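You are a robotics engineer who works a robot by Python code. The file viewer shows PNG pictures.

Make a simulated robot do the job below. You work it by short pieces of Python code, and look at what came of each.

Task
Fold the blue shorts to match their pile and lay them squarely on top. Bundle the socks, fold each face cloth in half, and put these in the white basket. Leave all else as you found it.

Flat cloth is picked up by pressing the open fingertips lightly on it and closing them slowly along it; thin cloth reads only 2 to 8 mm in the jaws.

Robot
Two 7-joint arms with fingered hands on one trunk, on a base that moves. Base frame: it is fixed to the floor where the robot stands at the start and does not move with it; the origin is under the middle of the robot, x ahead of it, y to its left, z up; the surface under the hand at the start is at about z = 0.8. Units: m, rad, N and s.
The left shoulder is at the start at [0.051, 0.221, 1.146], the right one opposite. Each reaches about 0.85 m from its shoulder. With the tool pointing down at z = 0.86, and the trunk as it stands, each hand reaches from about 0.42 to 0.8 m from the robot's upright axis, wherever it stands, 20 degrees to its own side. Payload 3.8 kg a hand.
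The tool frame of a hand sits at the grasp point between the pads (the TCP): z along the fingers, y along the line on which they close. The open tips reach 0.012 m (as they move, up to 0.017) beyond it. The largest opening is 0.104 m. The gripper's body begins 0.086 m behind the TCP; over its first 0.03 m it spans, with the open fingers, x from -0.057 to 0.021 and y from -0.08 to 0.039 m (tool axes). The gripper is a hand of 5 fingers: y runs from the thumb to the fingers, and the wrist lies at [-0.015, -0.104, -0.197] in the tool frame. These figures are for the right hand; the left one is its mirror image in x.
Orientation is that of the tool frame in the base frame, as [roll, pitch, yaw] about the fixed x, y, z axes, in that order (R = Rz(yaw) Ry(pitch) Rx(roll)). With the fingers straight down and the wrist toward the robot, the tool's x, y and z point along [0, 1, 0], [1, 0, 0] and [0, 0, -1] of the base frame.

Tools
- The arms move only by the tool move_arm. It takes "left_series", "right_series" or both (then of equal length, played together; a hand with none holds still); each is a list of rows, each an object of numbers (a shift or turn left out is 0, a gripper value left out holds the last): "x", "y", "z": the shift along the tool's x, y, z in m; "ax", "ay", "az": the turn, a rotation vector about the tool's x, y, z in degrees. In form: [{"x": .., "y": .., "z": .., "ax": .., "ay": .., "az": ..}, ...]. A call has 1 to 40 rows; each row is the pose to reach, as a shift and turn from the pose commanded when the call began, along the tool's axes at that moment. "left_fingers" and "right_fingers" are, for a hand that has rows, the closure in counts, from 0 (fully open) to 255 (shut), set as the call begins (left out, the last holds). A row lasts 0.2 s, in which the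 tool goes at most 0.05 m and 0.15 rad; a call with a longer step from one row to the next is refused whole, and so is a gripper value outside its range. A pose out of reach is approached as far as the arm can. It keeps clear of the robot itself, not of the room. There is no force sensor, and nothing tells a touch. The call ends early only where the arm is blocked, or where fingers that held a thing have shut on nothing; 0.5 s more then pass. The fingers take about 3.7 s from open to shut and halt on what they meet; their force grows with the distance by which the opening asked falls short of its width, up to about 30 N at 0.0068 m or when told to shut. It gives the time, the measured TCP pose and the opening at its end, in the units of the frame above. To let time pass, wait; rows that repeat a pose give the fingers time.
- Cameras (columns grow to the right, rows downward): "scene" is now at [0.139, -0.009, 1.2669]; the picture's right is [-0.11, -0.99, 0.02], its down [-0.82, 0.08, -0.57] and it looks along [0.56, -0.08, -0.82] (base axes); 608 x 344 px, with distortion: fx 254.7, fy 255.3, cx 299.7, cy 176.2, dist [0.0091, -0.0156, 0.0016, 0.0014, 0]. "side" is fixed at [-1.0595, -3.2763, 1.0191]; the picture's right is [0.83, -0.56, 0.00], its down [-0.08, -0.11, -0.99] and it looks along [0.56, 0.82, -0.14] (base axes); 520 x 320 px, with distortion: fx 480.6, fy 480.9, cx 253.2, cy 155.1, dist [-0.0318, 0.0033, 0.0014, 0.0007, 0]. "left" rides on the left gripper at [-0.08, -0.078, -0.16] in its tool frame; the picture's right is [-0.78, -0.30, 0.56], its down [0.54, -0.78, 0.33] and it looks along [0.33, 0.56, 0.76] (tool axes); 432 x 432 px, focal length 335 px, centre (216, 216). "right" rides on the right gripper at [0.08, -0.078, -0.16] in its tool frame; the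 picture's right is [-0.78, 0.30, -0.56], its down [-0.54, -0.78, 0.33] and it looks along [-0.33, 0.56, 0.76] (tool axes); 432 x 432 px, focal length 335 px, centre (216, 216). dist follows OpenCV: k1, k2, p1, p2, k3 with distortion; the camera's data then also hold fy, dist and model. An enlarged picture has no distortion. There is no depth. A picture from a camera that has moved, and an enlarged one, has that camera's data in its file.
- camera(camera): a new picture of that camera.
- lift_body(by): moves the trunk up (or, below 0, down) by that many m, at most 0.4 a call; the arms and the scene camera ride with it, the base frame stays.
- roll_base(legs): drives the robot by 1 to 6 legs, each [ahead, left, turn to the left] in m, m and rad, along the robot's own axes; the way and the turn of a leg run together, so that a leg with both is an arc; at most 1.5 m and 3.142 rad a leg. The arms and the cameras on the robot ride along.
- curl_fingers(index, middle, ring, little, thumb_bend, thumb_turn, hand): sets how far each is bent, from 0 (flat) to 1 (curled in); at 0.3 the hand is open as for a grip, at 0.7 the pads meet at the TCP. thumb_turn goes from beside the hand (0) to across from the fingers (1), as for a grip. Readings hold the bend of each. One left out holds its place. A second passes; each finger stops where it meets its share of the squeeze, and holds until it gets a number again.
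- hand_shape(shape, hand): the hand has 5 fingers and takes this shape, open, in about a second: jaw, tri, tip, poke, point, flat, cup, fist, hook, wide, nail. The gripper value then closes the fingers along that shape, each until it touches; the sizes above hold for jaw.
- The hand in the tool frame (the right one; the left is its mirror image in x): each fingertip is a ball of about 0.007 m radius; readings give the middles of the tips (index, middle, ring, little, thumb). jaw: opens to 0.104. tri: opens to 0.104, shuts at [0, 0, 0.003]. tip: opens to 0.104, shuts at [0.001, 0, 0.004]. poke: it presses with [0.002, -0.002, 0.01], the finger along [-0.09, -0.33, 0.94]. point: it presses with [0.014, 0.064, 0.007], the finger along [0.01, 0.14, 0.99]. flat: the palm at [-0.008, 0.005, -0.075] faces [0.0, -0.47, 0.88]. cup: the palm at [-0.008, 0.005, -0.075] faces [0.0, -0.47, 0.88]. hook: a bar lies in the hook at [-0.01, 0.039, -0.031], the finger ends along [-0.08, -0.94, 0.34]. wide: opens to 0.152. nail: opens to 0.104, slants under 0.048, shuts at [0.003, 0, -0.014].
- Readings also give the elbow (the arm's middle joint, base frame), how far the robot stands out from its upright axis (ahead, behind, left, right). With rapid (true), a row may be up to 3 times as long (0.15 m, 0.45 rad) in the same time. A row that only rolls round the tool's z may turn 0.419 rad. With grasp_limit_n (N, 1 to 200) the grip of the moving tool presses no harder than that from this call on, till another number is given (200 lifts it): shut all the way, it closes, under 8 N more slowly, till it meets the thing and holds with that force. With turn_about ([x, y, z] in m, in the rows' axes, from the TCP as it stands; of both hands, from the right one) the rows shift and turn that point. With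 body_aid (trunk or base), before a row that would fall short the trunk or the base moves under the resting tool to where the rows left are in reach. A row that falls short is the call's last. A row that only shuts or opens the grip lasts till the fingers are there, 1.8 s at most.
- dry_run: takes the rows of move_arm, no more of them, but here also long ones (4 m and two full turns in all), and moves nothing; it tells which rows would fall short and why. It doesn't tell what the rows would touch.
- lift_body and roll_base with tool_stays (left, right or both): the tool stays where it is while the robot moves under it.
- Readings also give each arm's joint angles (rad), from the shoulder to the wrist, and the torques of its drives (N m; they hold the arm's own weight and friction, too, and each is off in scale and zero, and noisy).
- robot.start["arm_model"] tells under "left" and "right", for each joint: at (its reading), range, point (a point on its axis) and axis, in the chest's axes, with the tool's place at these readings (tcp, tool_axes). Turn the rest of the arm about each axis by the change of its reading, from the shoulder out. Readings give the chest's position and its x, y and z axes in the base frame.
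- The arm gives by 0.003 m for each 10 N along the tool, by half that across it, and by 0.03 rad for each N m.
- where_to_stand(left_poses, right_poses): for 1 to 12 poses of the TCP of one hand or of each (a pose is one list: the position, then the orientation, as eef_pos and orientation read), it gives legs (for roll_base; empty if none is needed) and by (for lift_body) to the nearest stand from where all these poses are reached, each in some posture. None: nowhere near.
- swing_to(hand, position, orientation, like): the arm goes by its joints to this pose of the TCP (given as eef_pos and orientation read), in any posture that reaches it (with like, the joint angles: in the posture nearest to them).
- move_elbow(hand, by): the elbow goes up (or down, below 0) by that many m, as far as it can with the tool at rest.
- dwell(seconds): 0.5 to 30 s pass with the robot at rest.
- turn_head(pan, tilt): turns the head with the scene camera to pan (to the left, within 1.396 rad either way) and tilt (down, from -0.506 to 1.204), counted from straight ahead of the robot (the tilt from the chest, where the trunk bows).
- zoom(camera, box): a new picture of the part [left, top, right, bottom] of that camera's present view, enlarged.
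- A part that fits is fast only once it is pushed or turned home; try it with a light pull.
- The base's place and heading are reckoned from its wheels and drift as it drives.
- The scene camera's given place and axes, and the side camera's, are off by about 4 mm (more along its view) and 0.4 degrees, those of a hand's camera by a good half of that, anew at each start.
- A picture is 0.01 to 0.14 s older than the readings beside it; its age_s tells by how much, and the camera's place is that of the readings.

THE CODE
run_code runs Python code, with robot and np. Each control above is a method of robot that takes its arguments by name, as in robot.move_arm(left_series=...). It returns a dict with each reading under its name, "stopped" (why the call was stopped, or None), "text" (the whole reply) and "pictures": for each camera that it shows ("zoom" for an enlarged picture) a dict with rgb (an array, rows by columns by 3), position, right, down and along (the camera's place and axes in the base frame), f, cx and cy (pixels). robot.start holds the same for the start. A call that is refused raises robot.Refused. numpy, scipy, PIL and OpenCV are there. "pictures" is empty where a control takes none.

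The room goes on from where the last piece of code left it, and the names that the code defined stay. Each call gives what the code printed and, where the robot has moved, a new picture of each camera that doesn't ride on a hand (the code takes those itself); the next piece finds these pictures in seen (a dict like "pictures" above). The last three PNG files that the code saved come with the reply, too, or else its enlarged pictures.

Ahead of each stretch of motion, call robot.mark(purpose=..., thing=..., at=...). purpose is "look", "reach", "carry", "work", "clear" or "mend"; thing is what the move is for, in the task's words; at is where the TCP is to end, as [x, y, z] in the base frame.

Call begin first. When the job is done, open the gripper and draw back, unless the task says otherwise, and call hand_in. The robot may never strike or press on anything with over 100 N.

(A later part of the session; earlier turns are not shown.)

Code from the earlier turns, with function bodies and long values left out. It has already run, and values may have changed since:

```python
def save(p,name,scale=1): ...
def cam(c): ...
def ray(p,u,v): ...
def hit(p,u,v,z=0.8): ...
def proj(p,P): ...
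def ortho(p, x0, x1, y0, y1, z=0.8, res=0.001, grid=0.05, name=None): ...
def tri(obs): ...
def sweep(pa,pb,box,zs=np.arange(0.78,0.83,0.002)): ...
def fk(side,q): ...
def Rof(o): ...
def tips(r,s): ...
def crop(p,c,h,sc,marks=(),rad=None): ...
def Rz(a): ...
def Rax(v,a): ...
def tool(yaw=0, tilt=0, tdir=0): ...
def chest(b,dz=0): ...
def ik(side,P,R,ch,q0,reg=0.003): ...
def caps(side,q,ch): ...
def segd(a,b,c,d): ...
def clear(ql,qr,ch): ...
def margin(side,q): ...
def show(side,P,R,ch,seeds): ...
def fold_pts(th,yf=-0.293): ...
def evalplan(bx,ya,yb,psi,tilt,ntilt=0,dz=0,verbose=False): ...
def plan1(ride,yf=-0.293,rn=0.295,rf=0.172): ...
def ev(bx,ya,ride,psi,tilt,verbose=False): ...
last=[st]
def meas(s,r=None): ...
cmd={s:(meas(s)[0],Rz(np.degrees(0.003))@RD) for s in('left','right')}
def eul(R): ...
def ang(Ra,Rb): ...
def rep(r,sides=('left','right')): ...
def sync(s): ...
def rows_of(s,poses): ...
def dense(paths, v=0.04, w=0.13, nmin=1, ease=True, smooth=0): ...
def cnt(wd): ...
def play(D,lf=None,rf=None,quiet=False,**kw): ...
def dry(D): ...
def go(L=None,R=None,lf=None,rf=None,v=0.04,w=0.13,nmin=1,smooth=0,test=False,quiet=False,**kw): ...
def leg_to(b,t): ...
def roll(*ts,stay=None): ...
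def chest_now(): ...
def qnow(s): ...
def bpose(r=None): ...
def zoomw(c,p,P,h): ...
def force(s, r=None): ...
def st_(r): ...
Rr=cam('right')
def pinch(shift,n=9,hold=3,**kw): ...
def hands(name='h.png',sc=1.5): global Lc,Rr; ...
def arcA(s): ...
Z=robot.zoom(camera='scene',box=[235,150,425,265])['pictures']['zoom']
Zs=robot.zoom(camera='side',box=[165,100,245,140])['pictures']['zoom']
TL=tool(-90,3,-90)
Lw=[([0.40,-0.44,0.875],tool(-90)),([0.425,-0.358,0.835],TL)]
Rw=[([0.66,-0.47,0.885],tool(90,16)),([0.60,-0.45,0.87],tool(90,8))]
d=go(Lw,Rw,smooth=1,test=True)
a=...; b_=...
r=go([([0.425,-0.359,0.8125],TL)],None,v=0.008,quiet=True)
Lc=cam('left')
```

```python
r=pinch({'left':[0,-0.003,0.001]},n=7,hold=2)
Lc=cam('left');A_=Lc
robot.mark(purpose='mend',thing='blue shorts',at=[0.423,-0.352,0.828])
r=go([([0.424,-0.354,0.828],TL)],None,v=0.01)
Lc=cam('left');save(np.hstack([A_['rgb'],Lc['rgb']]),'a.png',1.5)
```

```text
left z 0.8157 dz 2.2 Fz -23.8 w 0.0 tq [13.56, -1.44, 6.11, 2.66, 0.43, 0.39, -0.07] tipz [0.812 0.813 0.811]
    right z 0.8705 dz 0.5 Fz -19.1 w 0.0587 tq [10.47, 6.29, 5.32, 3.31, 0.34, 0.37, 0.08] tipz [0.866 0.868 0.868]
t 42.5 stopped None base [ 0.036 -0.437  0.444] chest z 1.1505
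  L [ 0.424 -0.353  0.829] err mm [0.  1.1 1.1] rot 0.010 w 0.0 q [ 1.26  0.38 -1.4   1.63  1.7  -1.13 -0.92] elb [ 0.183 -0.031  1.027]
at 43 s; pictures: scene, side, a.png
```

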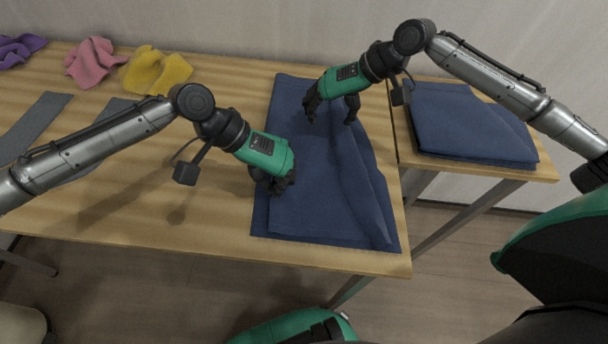

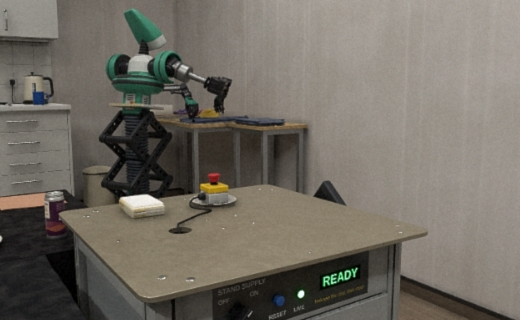

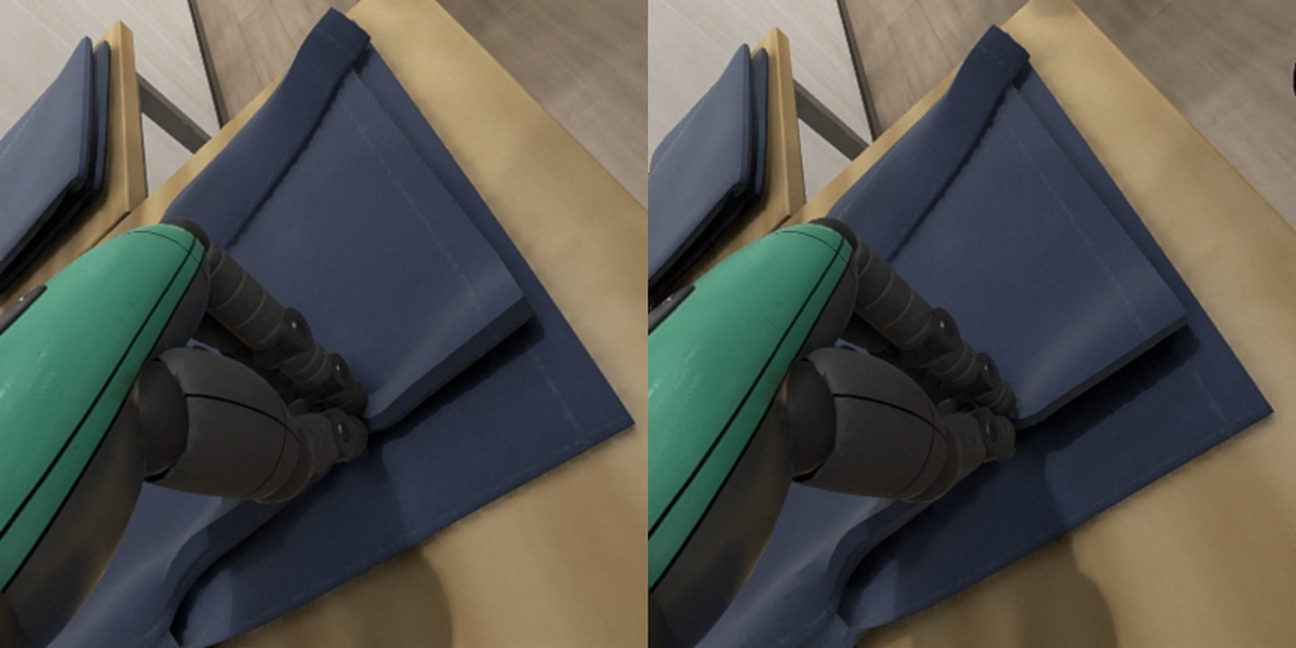

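```python
robot.mark(purpose='mend',thing='blue shorts',at=[0.421,-0.334,0.824])
r=go([([0.421,-0.334,0.824],TL)],None,v=0.008)
hands();S=cam('scene')
Z=robot.zoom(camera='scene',box=[225,60,425,265])['pictures']['zoom']
a=ortho(Z,0.28,0.88,-0.66,-0.22,z=0.81,res=0.0008,grid=0.02);b_=ortho(Lc,0.28,0.88,-0.66,-0.22,z=0.81,res=0.0008,grid=0.02)
save(np.hstack([a,b_]),'a.png')
```

```text
t 43.8 stopped None base [ 0.036 -0.437  0.444] chest z 1.1506
  L [ 0.421 -0.333  0.825] err mm [-0.1  0.7  1.1] rot 0.010 w 0.0 q [ 1.25  0.43 -1.38  1.64  1.71 -1.14 -0.96] elb [ 0.172 -0.021  1.026]
at 44 s; pictures: scene, side, h.png, a.png
```

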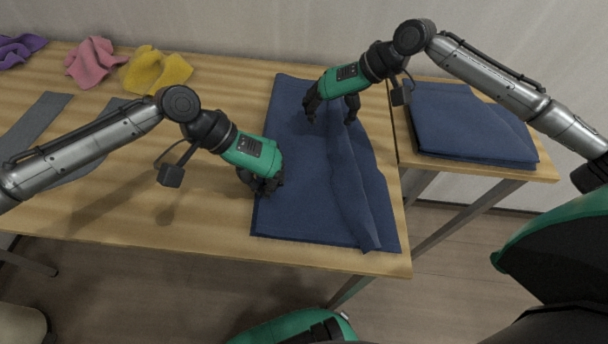

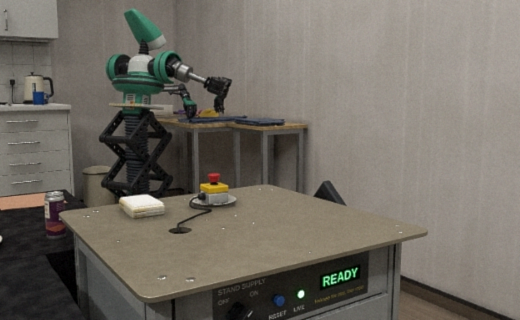

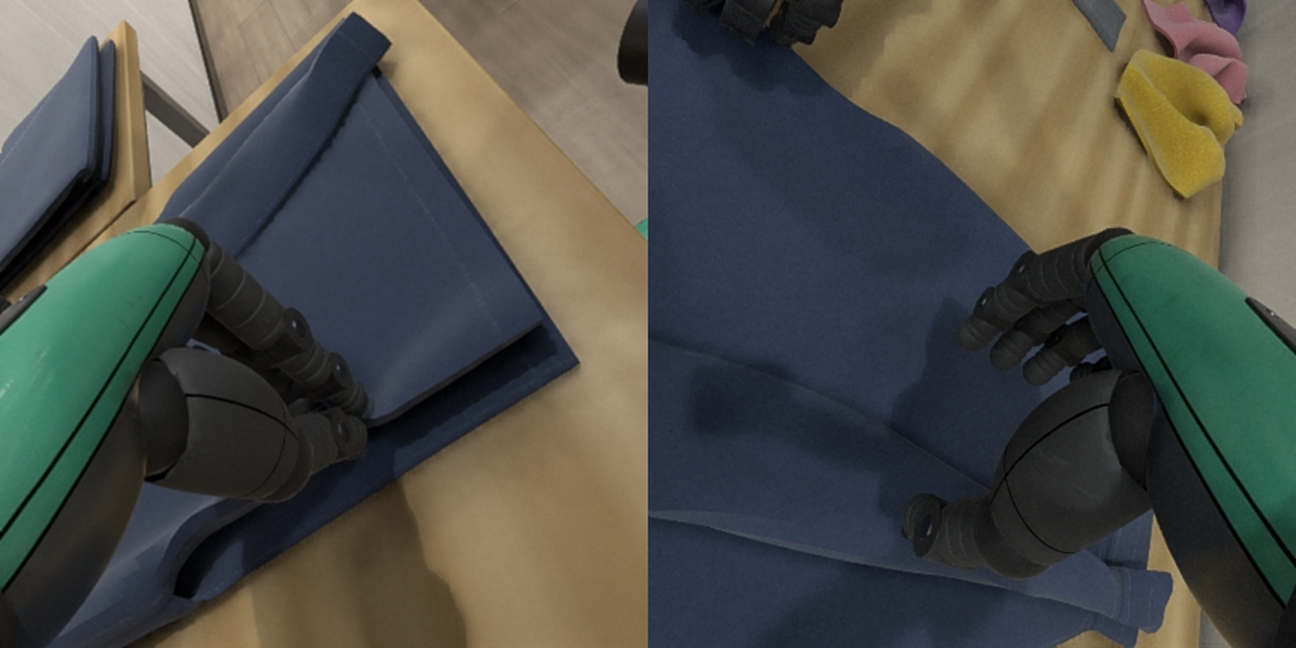

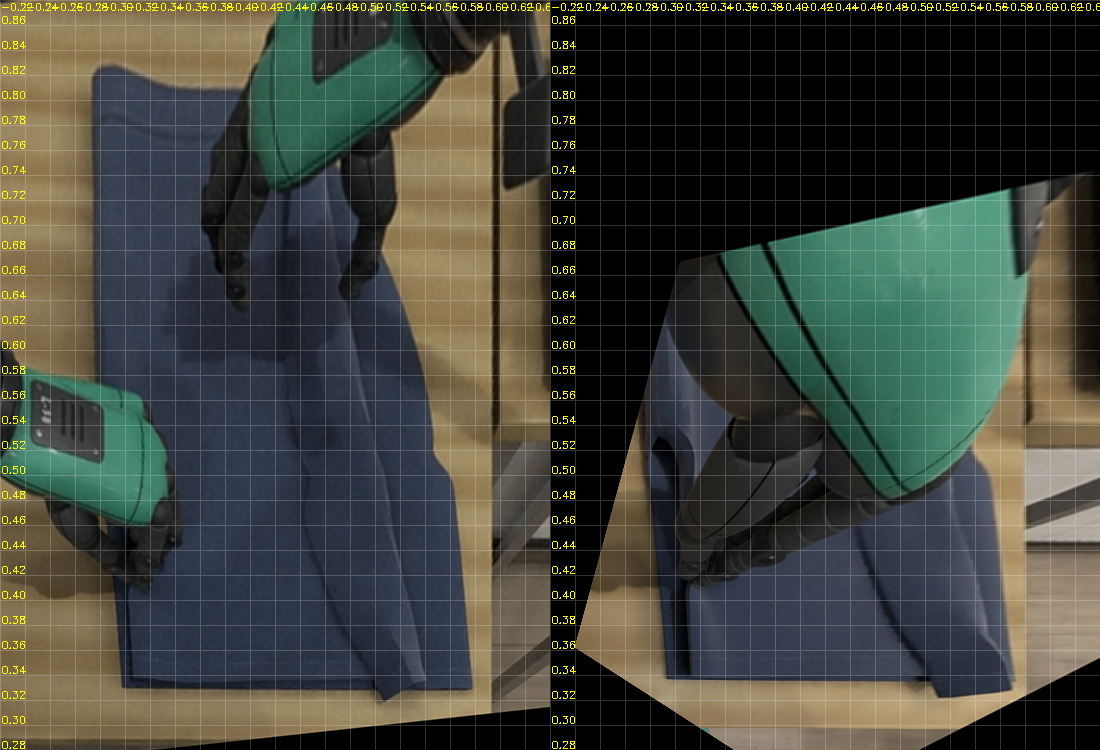

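```python
TS=tool(90,25,-90);fp=np.array([-0.003,0.058,0.003])
def at(p,R,off): return (np.array(p,float)-R@np.array(off),R)
W=[at([0.585,-0.415,0.84],TS,fp),at([0.585,-0.418,0.820],TS,fp)]
d=go(None,W+[at([0.585,-0.47,0.820],TS,fp),at([0.585,-0.56,0.84],TS,fp)],test=True)
robot.mark(purpose='mend',thing='blue shorts',at=W[-1][0].tolist())
r=go(None,W,rf=0,v=0.015,w=0.08,quiet=True);st_(r)
hands()
```

```text
9 rows: every row is in reach
right fingertips at the last pose, as now bent (base frame): [[0.576, -0.578, 0.849], [0.593, -0.578, 0.849], [0.609, -0.576, 0.852], [0.625, -0.569, 0.862], [0.582, -0.646, 0.881]]
    left z 0.8251 dz 1.1 Fz -27.1 w 0.0 tq [14.75, -0.89, 7.51, 3.02, 0.55, 0.35, 0.03] tipz [0.821 0.822 0.82 ]
    right z 0.8474 dz 0.2 Fz -23.8 w 0.099 tq [12.02, 4.85, 4.8, 3.26, 0.23, 0.16, -0.02] tipz [0.82  0.819 0.872]
at 46 s; pictures: scene, side, h.png
```

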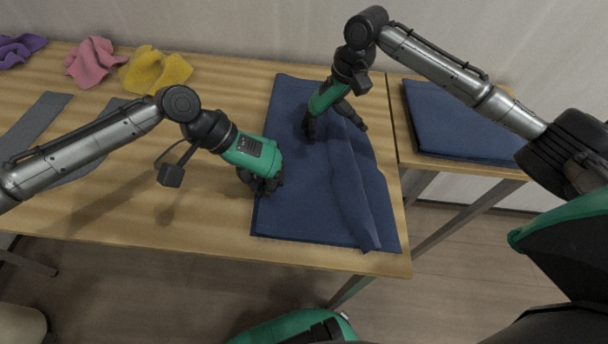

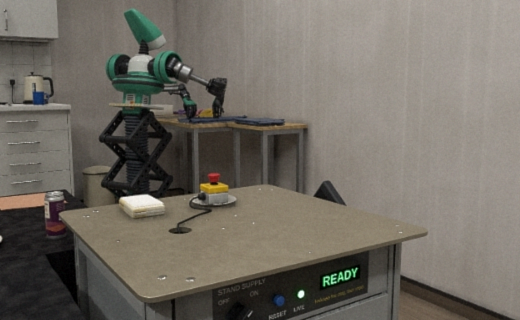

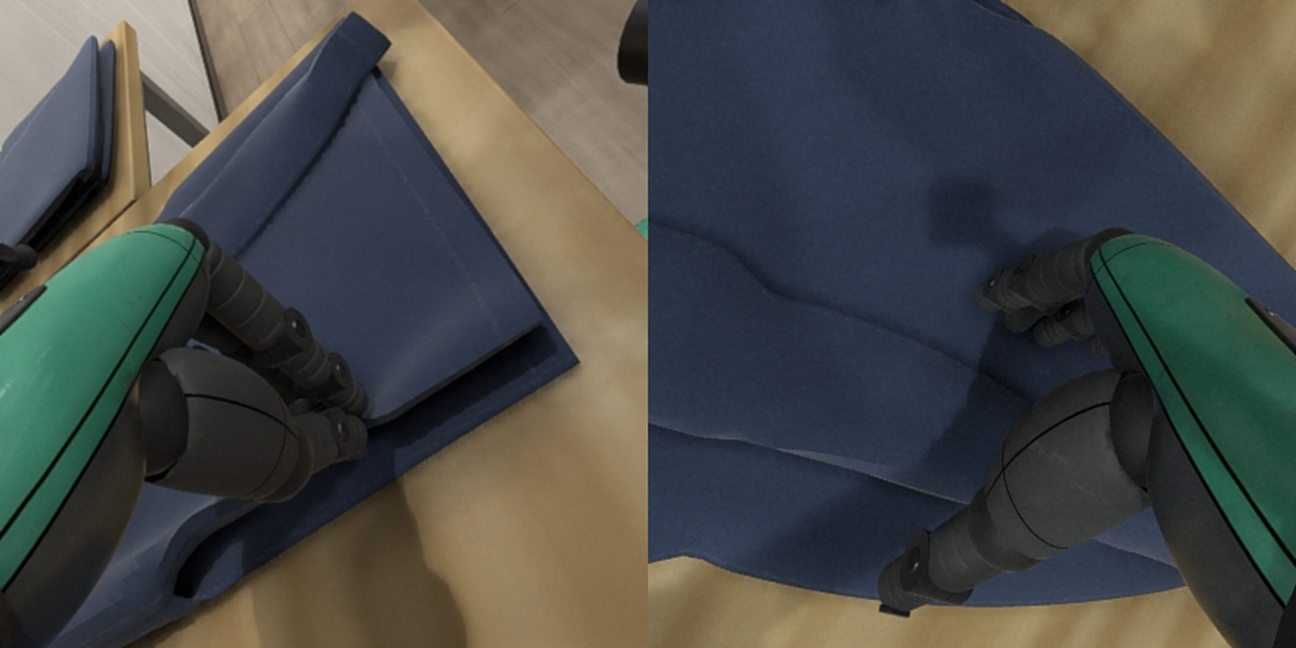

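```python
W=[at([0.585,y,z],TS,fp) for y,z in((-0.43,0.817),(-0.46,0.817),(-0.485,0.820),(-0.51,0.826),(-0.545,0.829),(-0.56,0.85))]
robot.mark(purpose='mend',thing='blue shorts',at=W[-1][0].tolist())
r=go(None,W,v=0.013,quiet=True);st_(r)
hands();S=cam('scene')
Z=robot.zoom(camera='scene',box=[225,60,425,265])['pictures']['zoom']
ortho(Z,0.28,0.88,-0.66,-0.22,z=0.81,res=0.0008,name='a.png');
```

```text
left z 0.8250 dz 1.0 Fz -27.1 w 0.0 tq [14.98, -1.43, 7.24, 2.79, 0.53, 0.37, 0.01] tipz [0.821 0.822 0.82 ]
    right z 0.8782 dz 1.0 Fz -23.2 w 0.0983 tq [9.22, 7.48, 5.46, 1.28, 0.18, 0.01, 0.07] tipz [0.851 0.85  0.903]
at 49 s; pictures: scene, side, h.png, a.png
```

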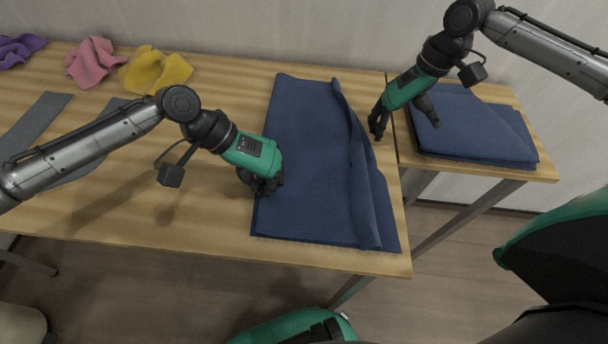

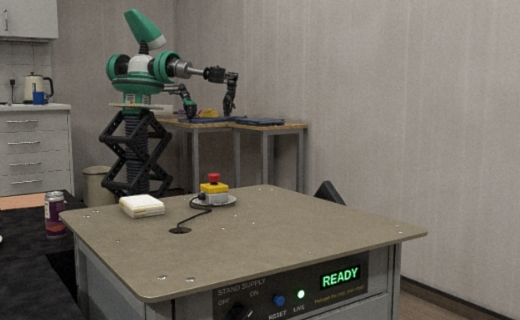

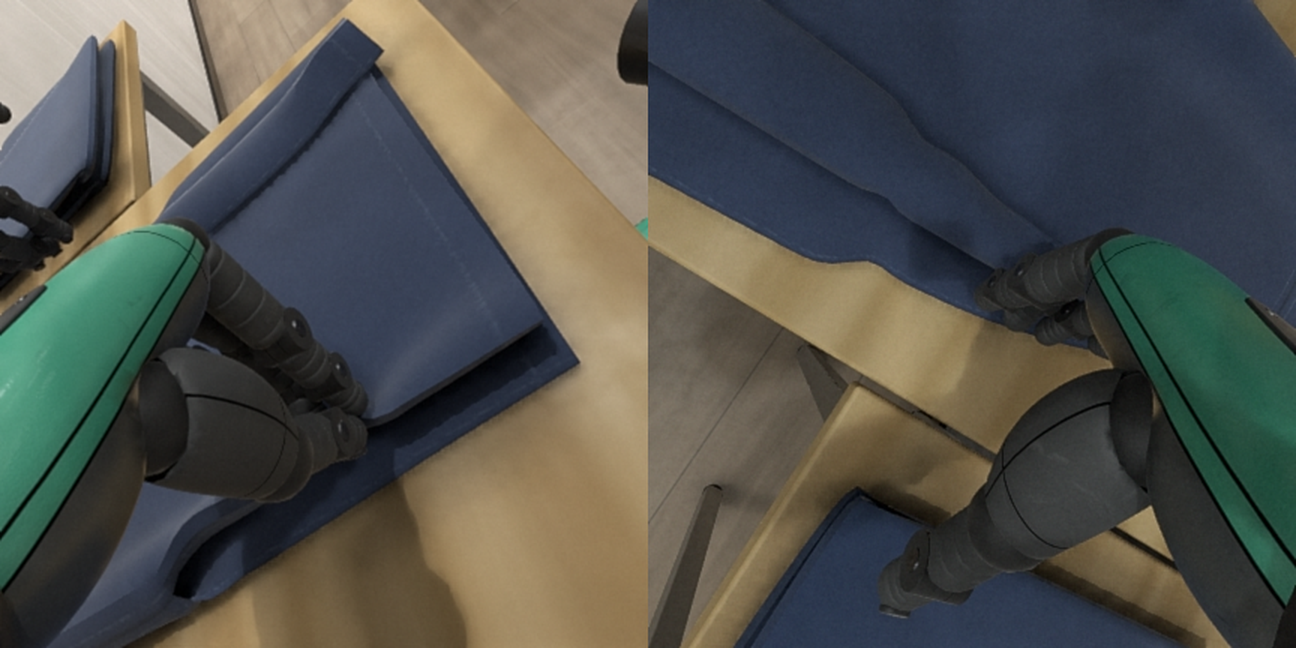

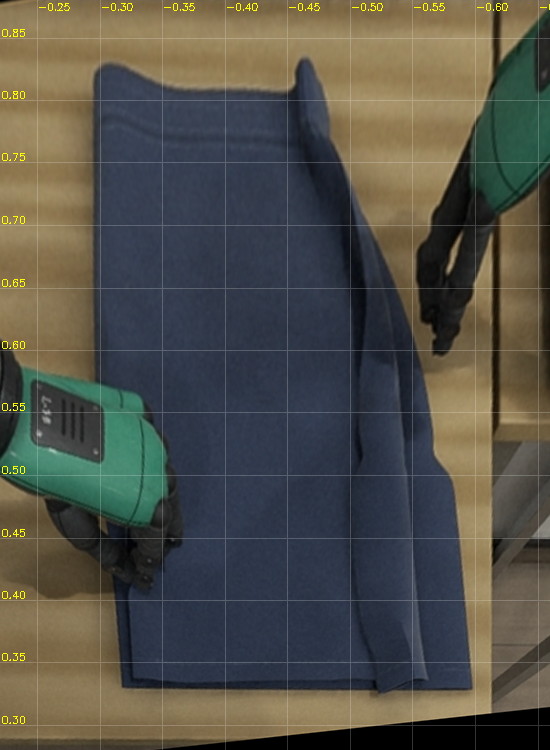

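```python
Z=robot.zoom(camera='scene',box=[300,70,420,260])['pictures']['zoom'];save(Z,'z.png',2.5)
Zs=robot.zoom(camera='side',box=[170,103,240,138])['pictures']['zoom'];save(Zs,'s.png',2)
Zl=robot.zoom(camera='left',box=[90,0,280,190])['pictures']['zoom'];save(Zl,'l.png',2)
```

```text
at 49 s; pictures: z.png, s.png, l.png
```

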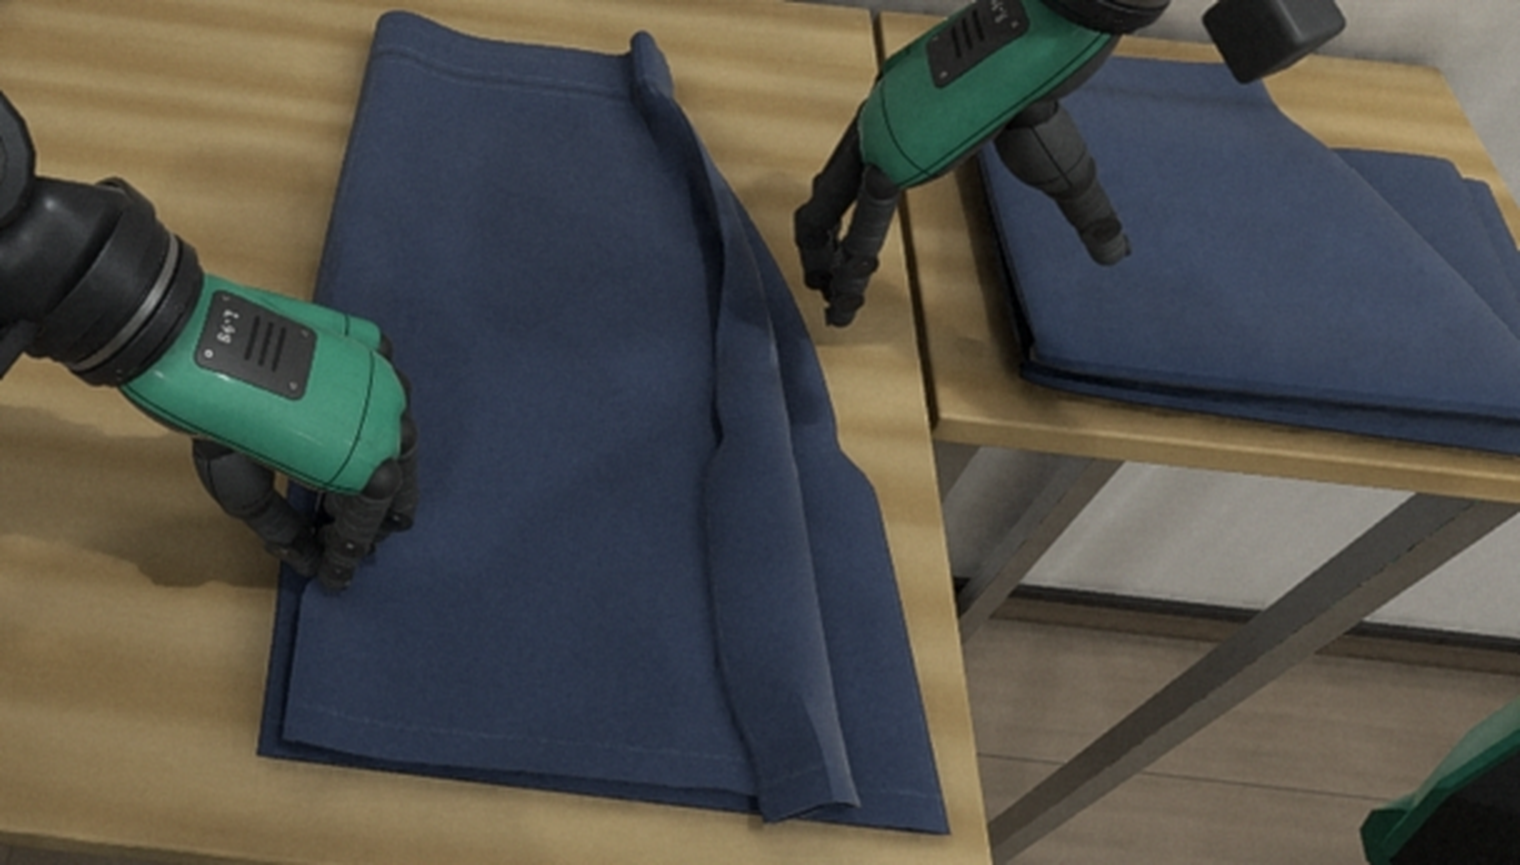

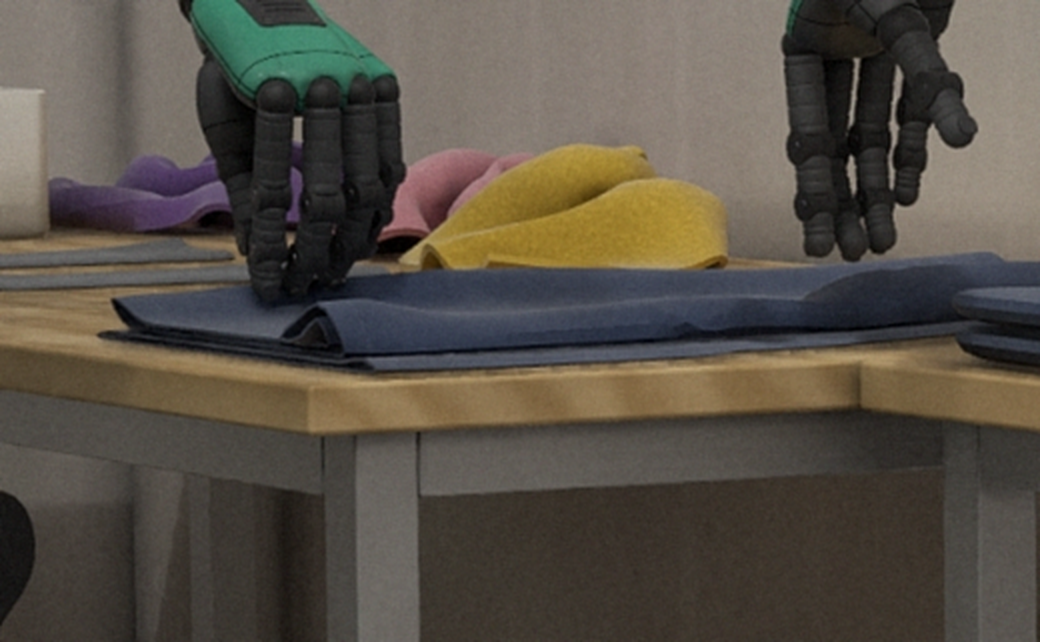

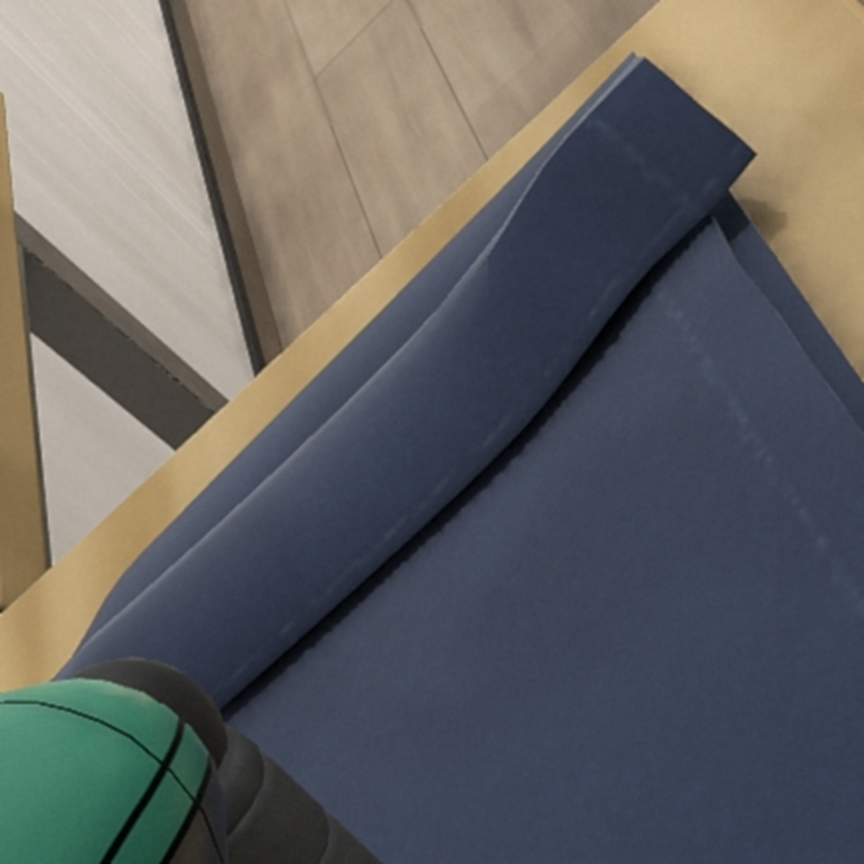

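```python
def TS2(fw): return Rax([0,-1,0],fw)@TS
pts=[(0.50,-0.51,0.865,0),(0.425,-0.474,0.848,0),(0.42,-0.476,0.817,0)]
W1=[at(p[:3],TS2(p[3]),fp) for p in pts]
pts=[(0.42,-0.52,0.817,0),(0.424,-0.555,0.820,0),(0.44,-0.577,0.821,0),(0.50,-0.570,0.821,3),(0.60,-0.546,0.822,12),(0.69,-0.510,0.824,24),(0.765,-0.470,0.828,33),(0.77,-0.485,0.87,33)]
W2=[at(p[:3],TS2(p[3]),fp) for p in pts]
d=go(None,W1+W2,v=0.03,test=True)
```

```text
25 rows: every row is in reach
right fingertips at the last pose, as now bent (base frame): [[0.762, -0.484, 0.866], [0.777, -0.484, 0.874], [0.79, -0.481, 0.885], [0.792, -0.477, 0.91], [0.739, -0.59, 0.913]]
at 49 s; pictures: scene, side
```

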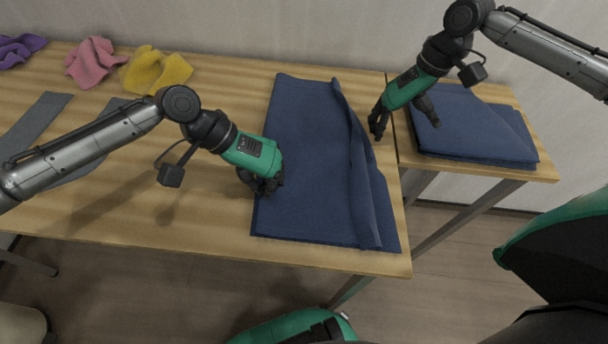

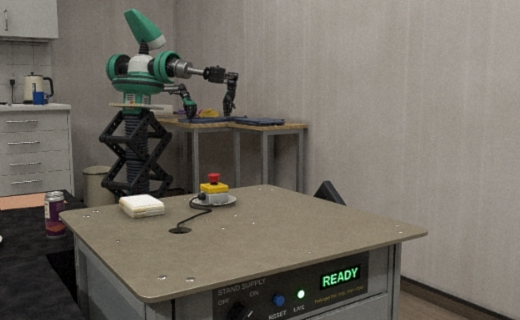

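```python
robot.mark(purpose='mend',thing='blue shorts',at=W2[2][0].tolist())
D=dense({'right':W1},v=0.035);keep=cmd['right'];cmd['right']=D['right'][-1]
D2=dense({'right':W2[:3]},v=0.013,ease=False);cmd['right']=keep
r=play({'right':D['right']+D2['right']},quiet=True);st_(r)
hands()
Z=robot.zoom(camera='scene',box=[300,70,420,260])['pictures']['zoom'];save(Z,'z.png',2)
```

```text
left z 0.8250 dz 1.0 Fz -26.9 w 0.0 tq [14.66, -0.58, 7.5, 3.11, 0.49, 0.42, 0.0] tipz [0.821 0.822 0.82 ]
    right z 0.8486 dz 0.4 Fz -22.8 w 0.099 tq [4.22, 7.48, 4.06, 0.32, 0.08, 0.04, 0.07] tipz [0.821 0.82  0.873]
at 53 s; pictures: scene, side, h.png, z.png
```

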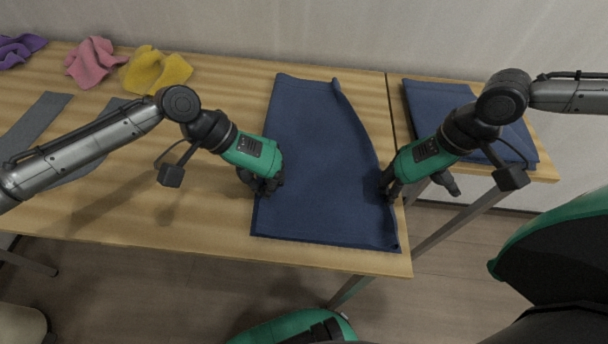

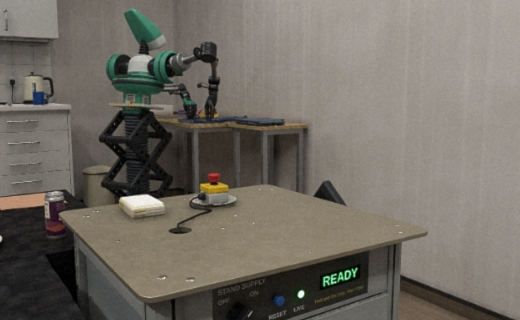

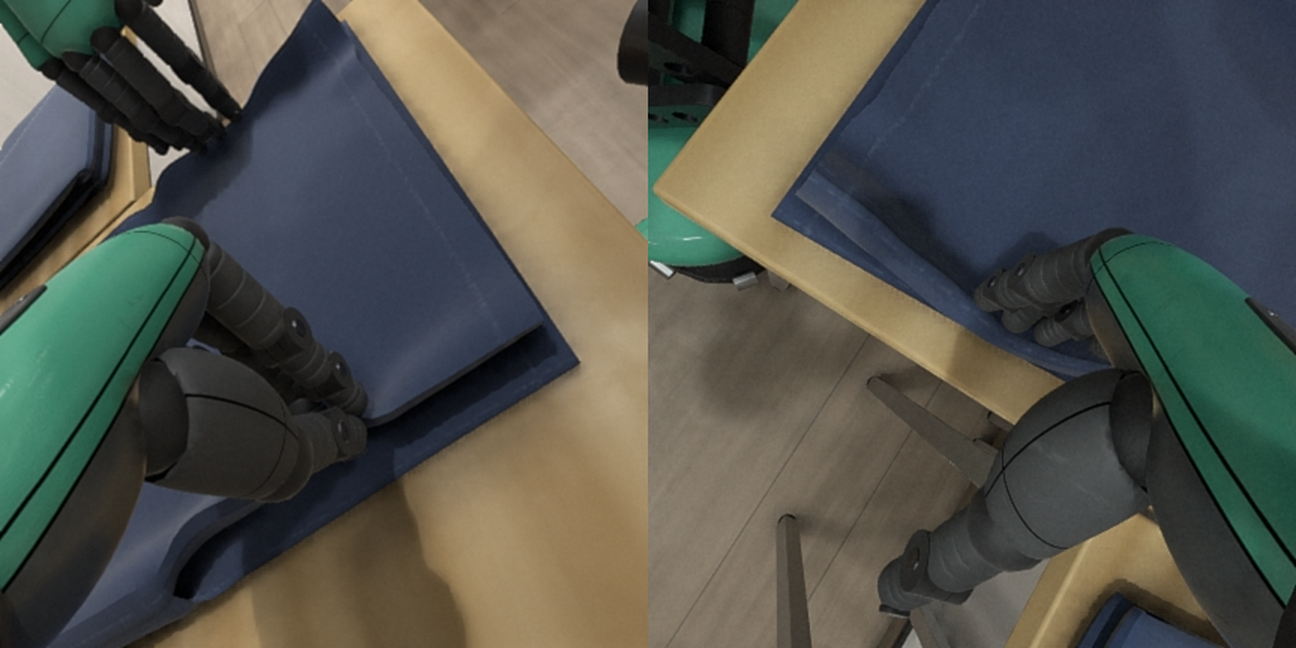

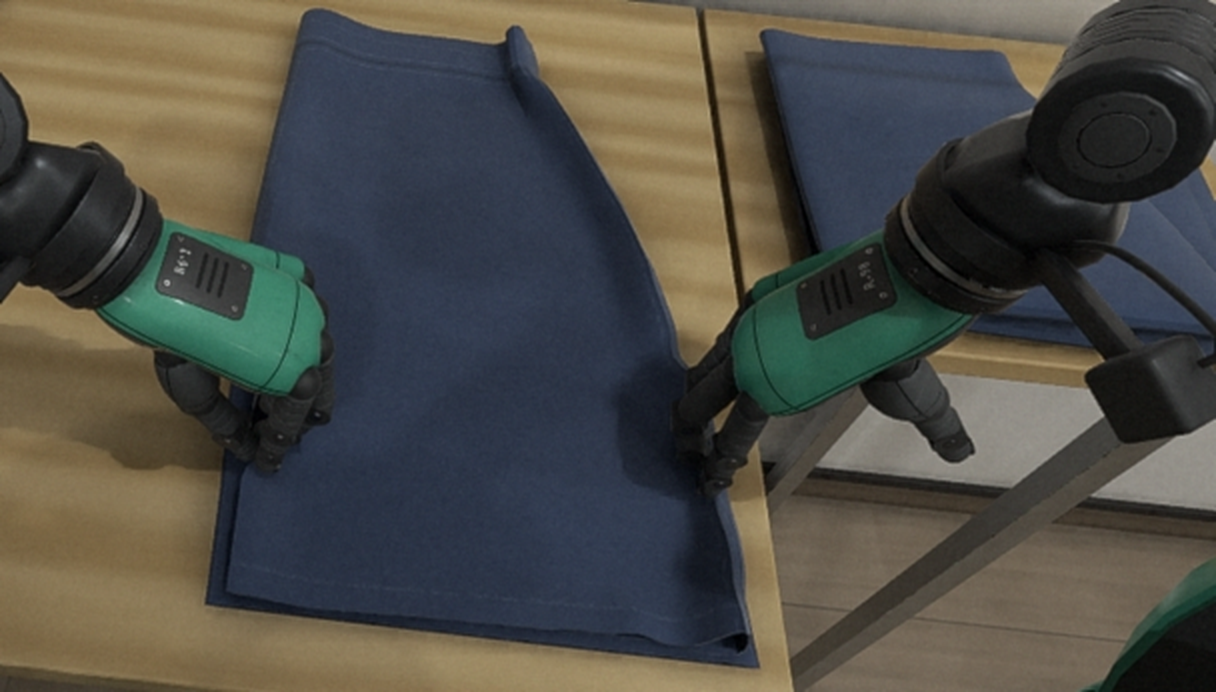

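```python
pts=[(0.47,-0.579,0.817,0),(0.52,-0.570,0.817,4),(0.60,-0.551,0.818,12),(0.69,-0.517,0.820,24),(0.76,-0.480,0.824,33),(0.785,-0.478,0.825,34),(0.785,-0.50,0.83,34),(0.76,-0.51,0.875,30)]
W2=[at(p[:3],TS2(p[3]),fp) for p in pts]
d=go(None,W2,v=0.022,test=True)
if 'every row is in reach' in d['text']:
    robot.mark(purpose='mend',thing='blue shorts',at=W2[-1][0].tolist())
    r=go(None,W2,v=0.022,quiet=True);st_(r)
    hands()
    Z=robot.zoom(camera='scene',box=[300,60,420,260])['pictures']['zoom'];save(Z,'z.png',2)
    Zs=robot.zoom(camera='side',box=[170,103,240,138])['pictures']['zoom'];save(Zs,'s.png',2)
```

```text
21 rows: every row is in reach
right fingertips at the last pose, as now bent (base frame): [[0.752, -0.508, 0.871], [0.768, -0.509, 0.879], [0.78, -0.506, 0.889], [0.784, -0.502, 0.914], [0.731, -0.615, 0.919]]
    left z 0.8250 dz 1.0 Fz -26.2 w 0.0 tq [14.31, -0.91, 7.15, 3.07, 0.53, 0.41, -0.01] tipz [0.821 0.822 0.82 ]
    right z 0.8979 dz 0.8 Fz -20.3 w 0.0987 tq [12.3, 5.89, 5.73, 2.85, -0.05, 0.32, 0.11] tipz [0.872 0.879 0.919]
at 57 s; pictures: scene, side, h.png, z.png, s.png
```

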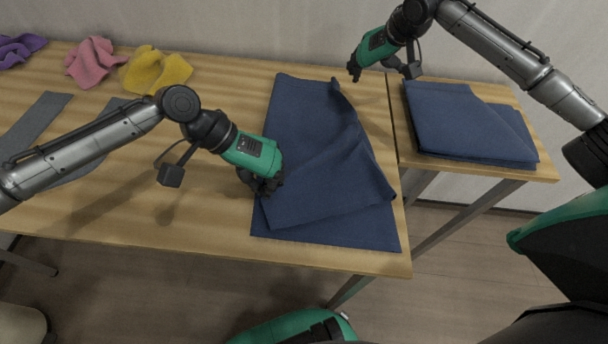

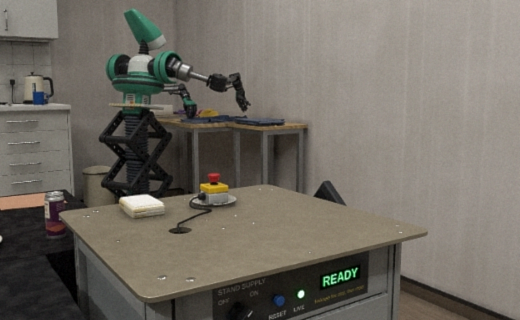

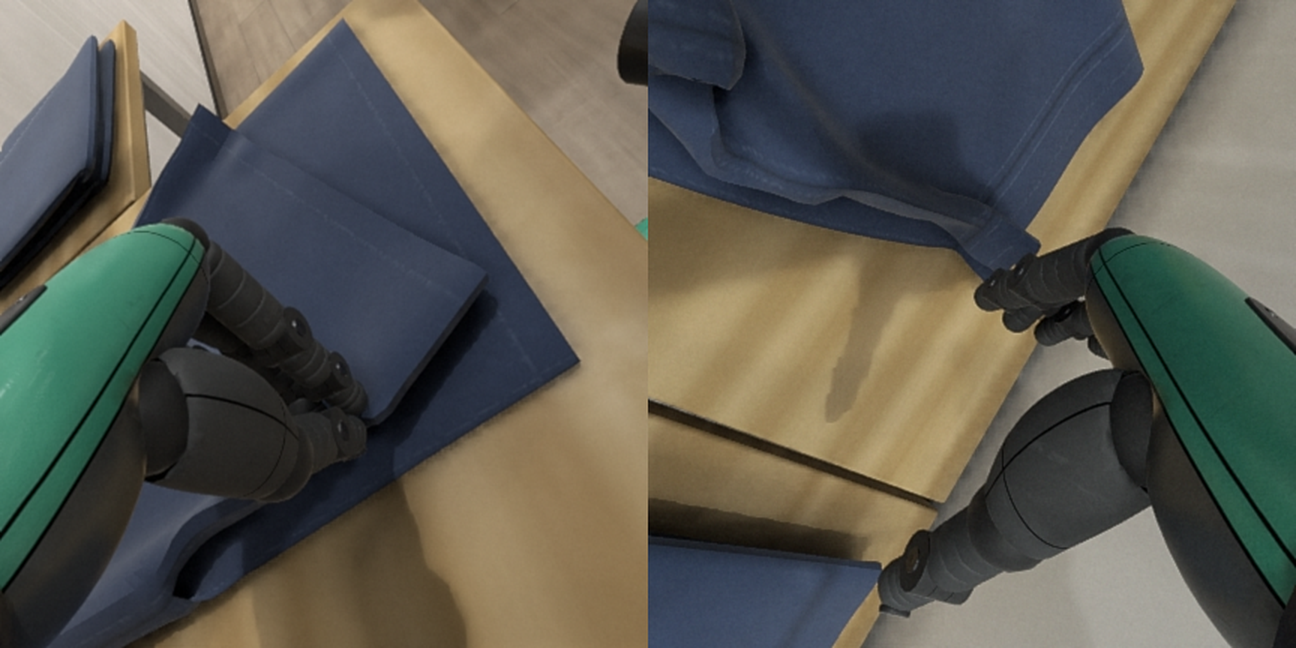

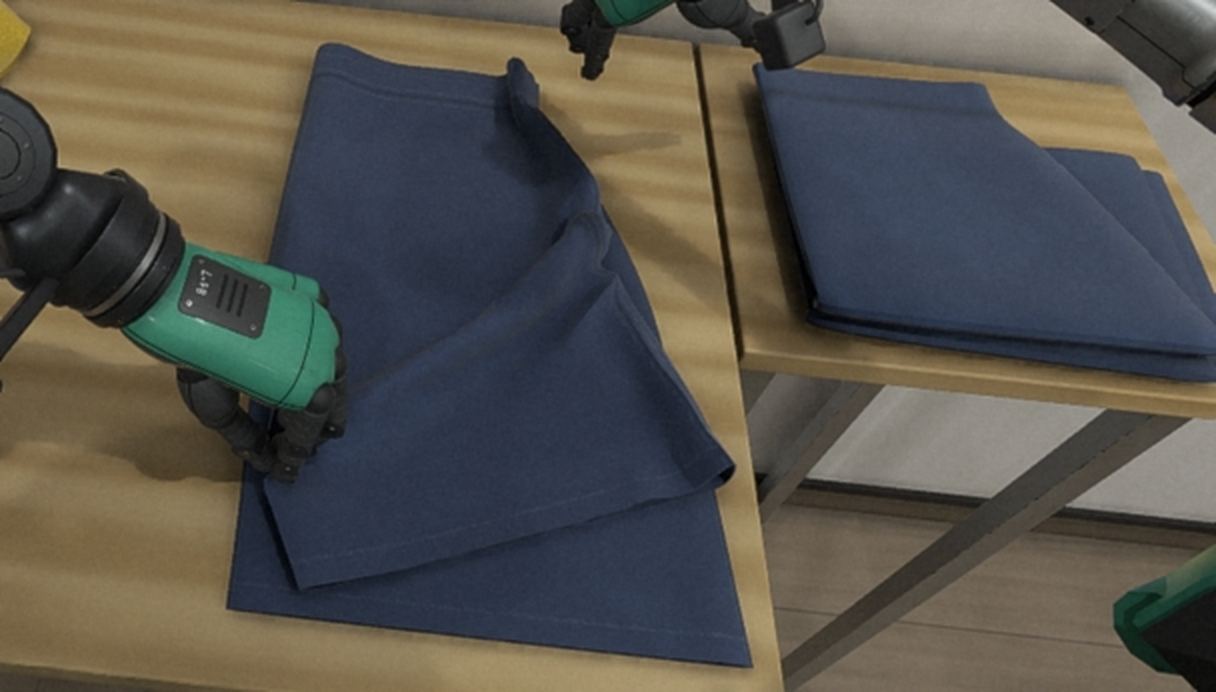

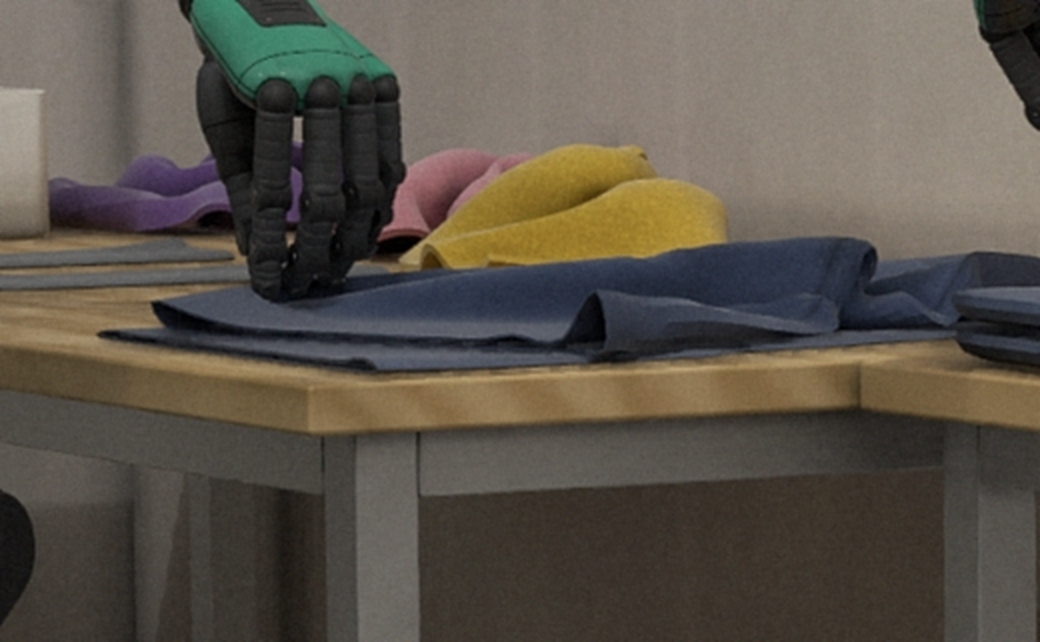

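```python
print(tri([(Z,734/2,464/2),(Lc,200/1.5,105/1.5)]))
print(tri([(Z,734/2,464/2),(Zs,596/2,292/2)]))
print(tri([(Z,587/2,213/2),(Zs,860/2,240/2)]))
print(tri([(Z,515/2,60/2),(Rr,(1033-648)/1.5,236/1.5)]))
Z2=robot.zoom(camera='scene',box=[345,150,415,215])['pictures']['zoom'];save(Z2,'z.png',1.6)
ortho(Z,0.28,0.88,-0.66,-0.22,z=0.812,res=0.0008,name='a.png');
```

```text
(array([ 0.443, -0.594,  0.83 ]), [np.float64(0.001973920201301806), np.float64(0.00197392020130168)])
(array([ 0.439, -0.593,  0.833]), [np.float64(0.0005680951541992373), np.float64(0.0005680951541992623)])
(array([ 0.621, -0.511,  0.845]), [np.float64(0.002223989072169452), np.float64(0.002223989072169635)])
(array([ 0.784, -0.457,  0.844]), [np.float64(0.002571403659806452), np.float64(0.002571403659806224)])
at 57 s; pictures: z.png, a.png
```

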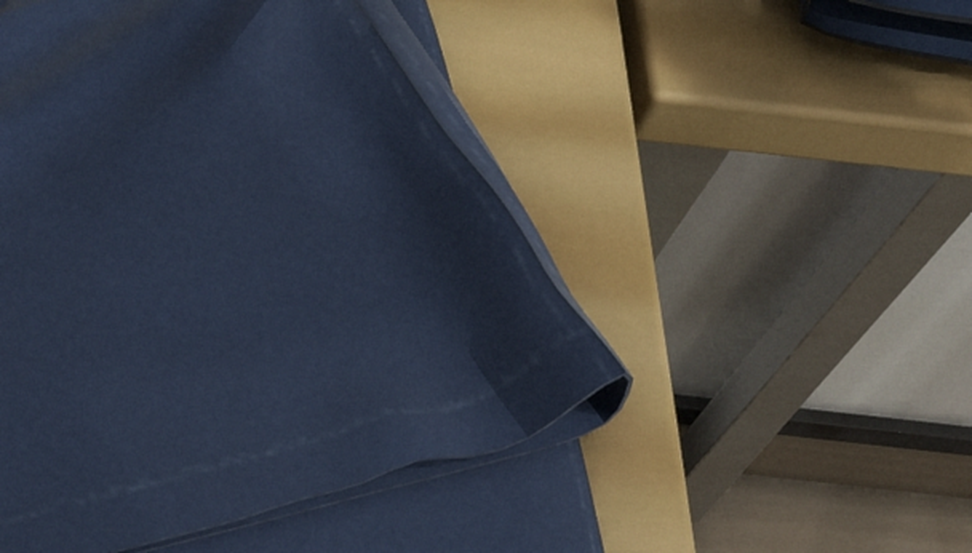

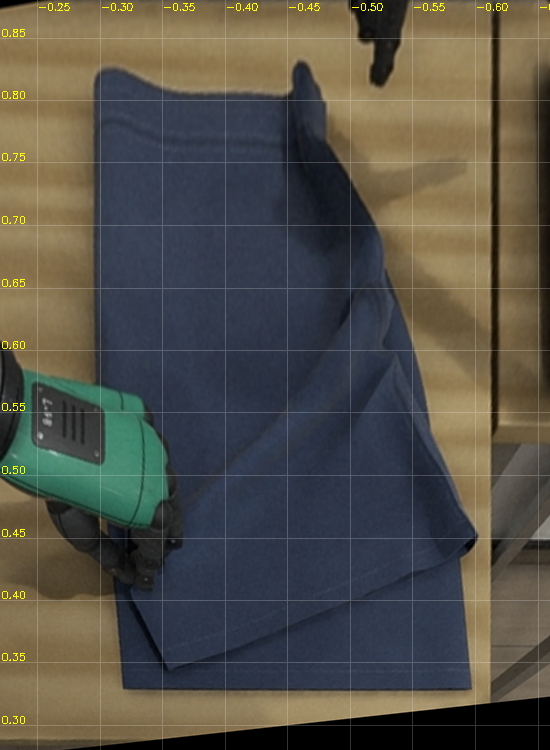

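```python
W=[([0.55,-0.575,0.885],tool(105,8)),([0.458,-0.587,0.858],tool(112)),([0.457,-0.587,0.822],tool(112))]
d=go(None,W,v=0.035,smooth=1,test=True)
if 'every row is in reach' in d['text']:
    robot.mark(purpose='mend',thing='blue shorts',at=W[-1][0])
    r=go(None,W,v=0.035,smooth=1,rf=cnt(0.04),quiet=True);st_(r)
    hands()
```

```text
11 rows: every row is in reach
right fingertips at the last pose, as now bent (base frame): [[0.43, -0.534, 0.82], [0.445, -0.527, 0.819], [0.459, -0.52, 0.822], [0.476, -0.518, 0.842], [0.479, -0.642, 0.822]]
    left z 0.8252 dz 1.2 Fz -27.0 w 0.0 tq [14.74, -0.91, 7.46, 2.88, 0.65, 0.42, -0.03] tipz [0.821 0.822 0.82 ]
    right z 0.8229 dz 0.9 Fz -22.5 w 0.0403 tq [5.81, 9.17, 4.32, 0.9, 0.47, -0.12, 0.09] tipz [0.819 0.819 0.82 ]
at 60 s; pictures: scene, side, h.png
```

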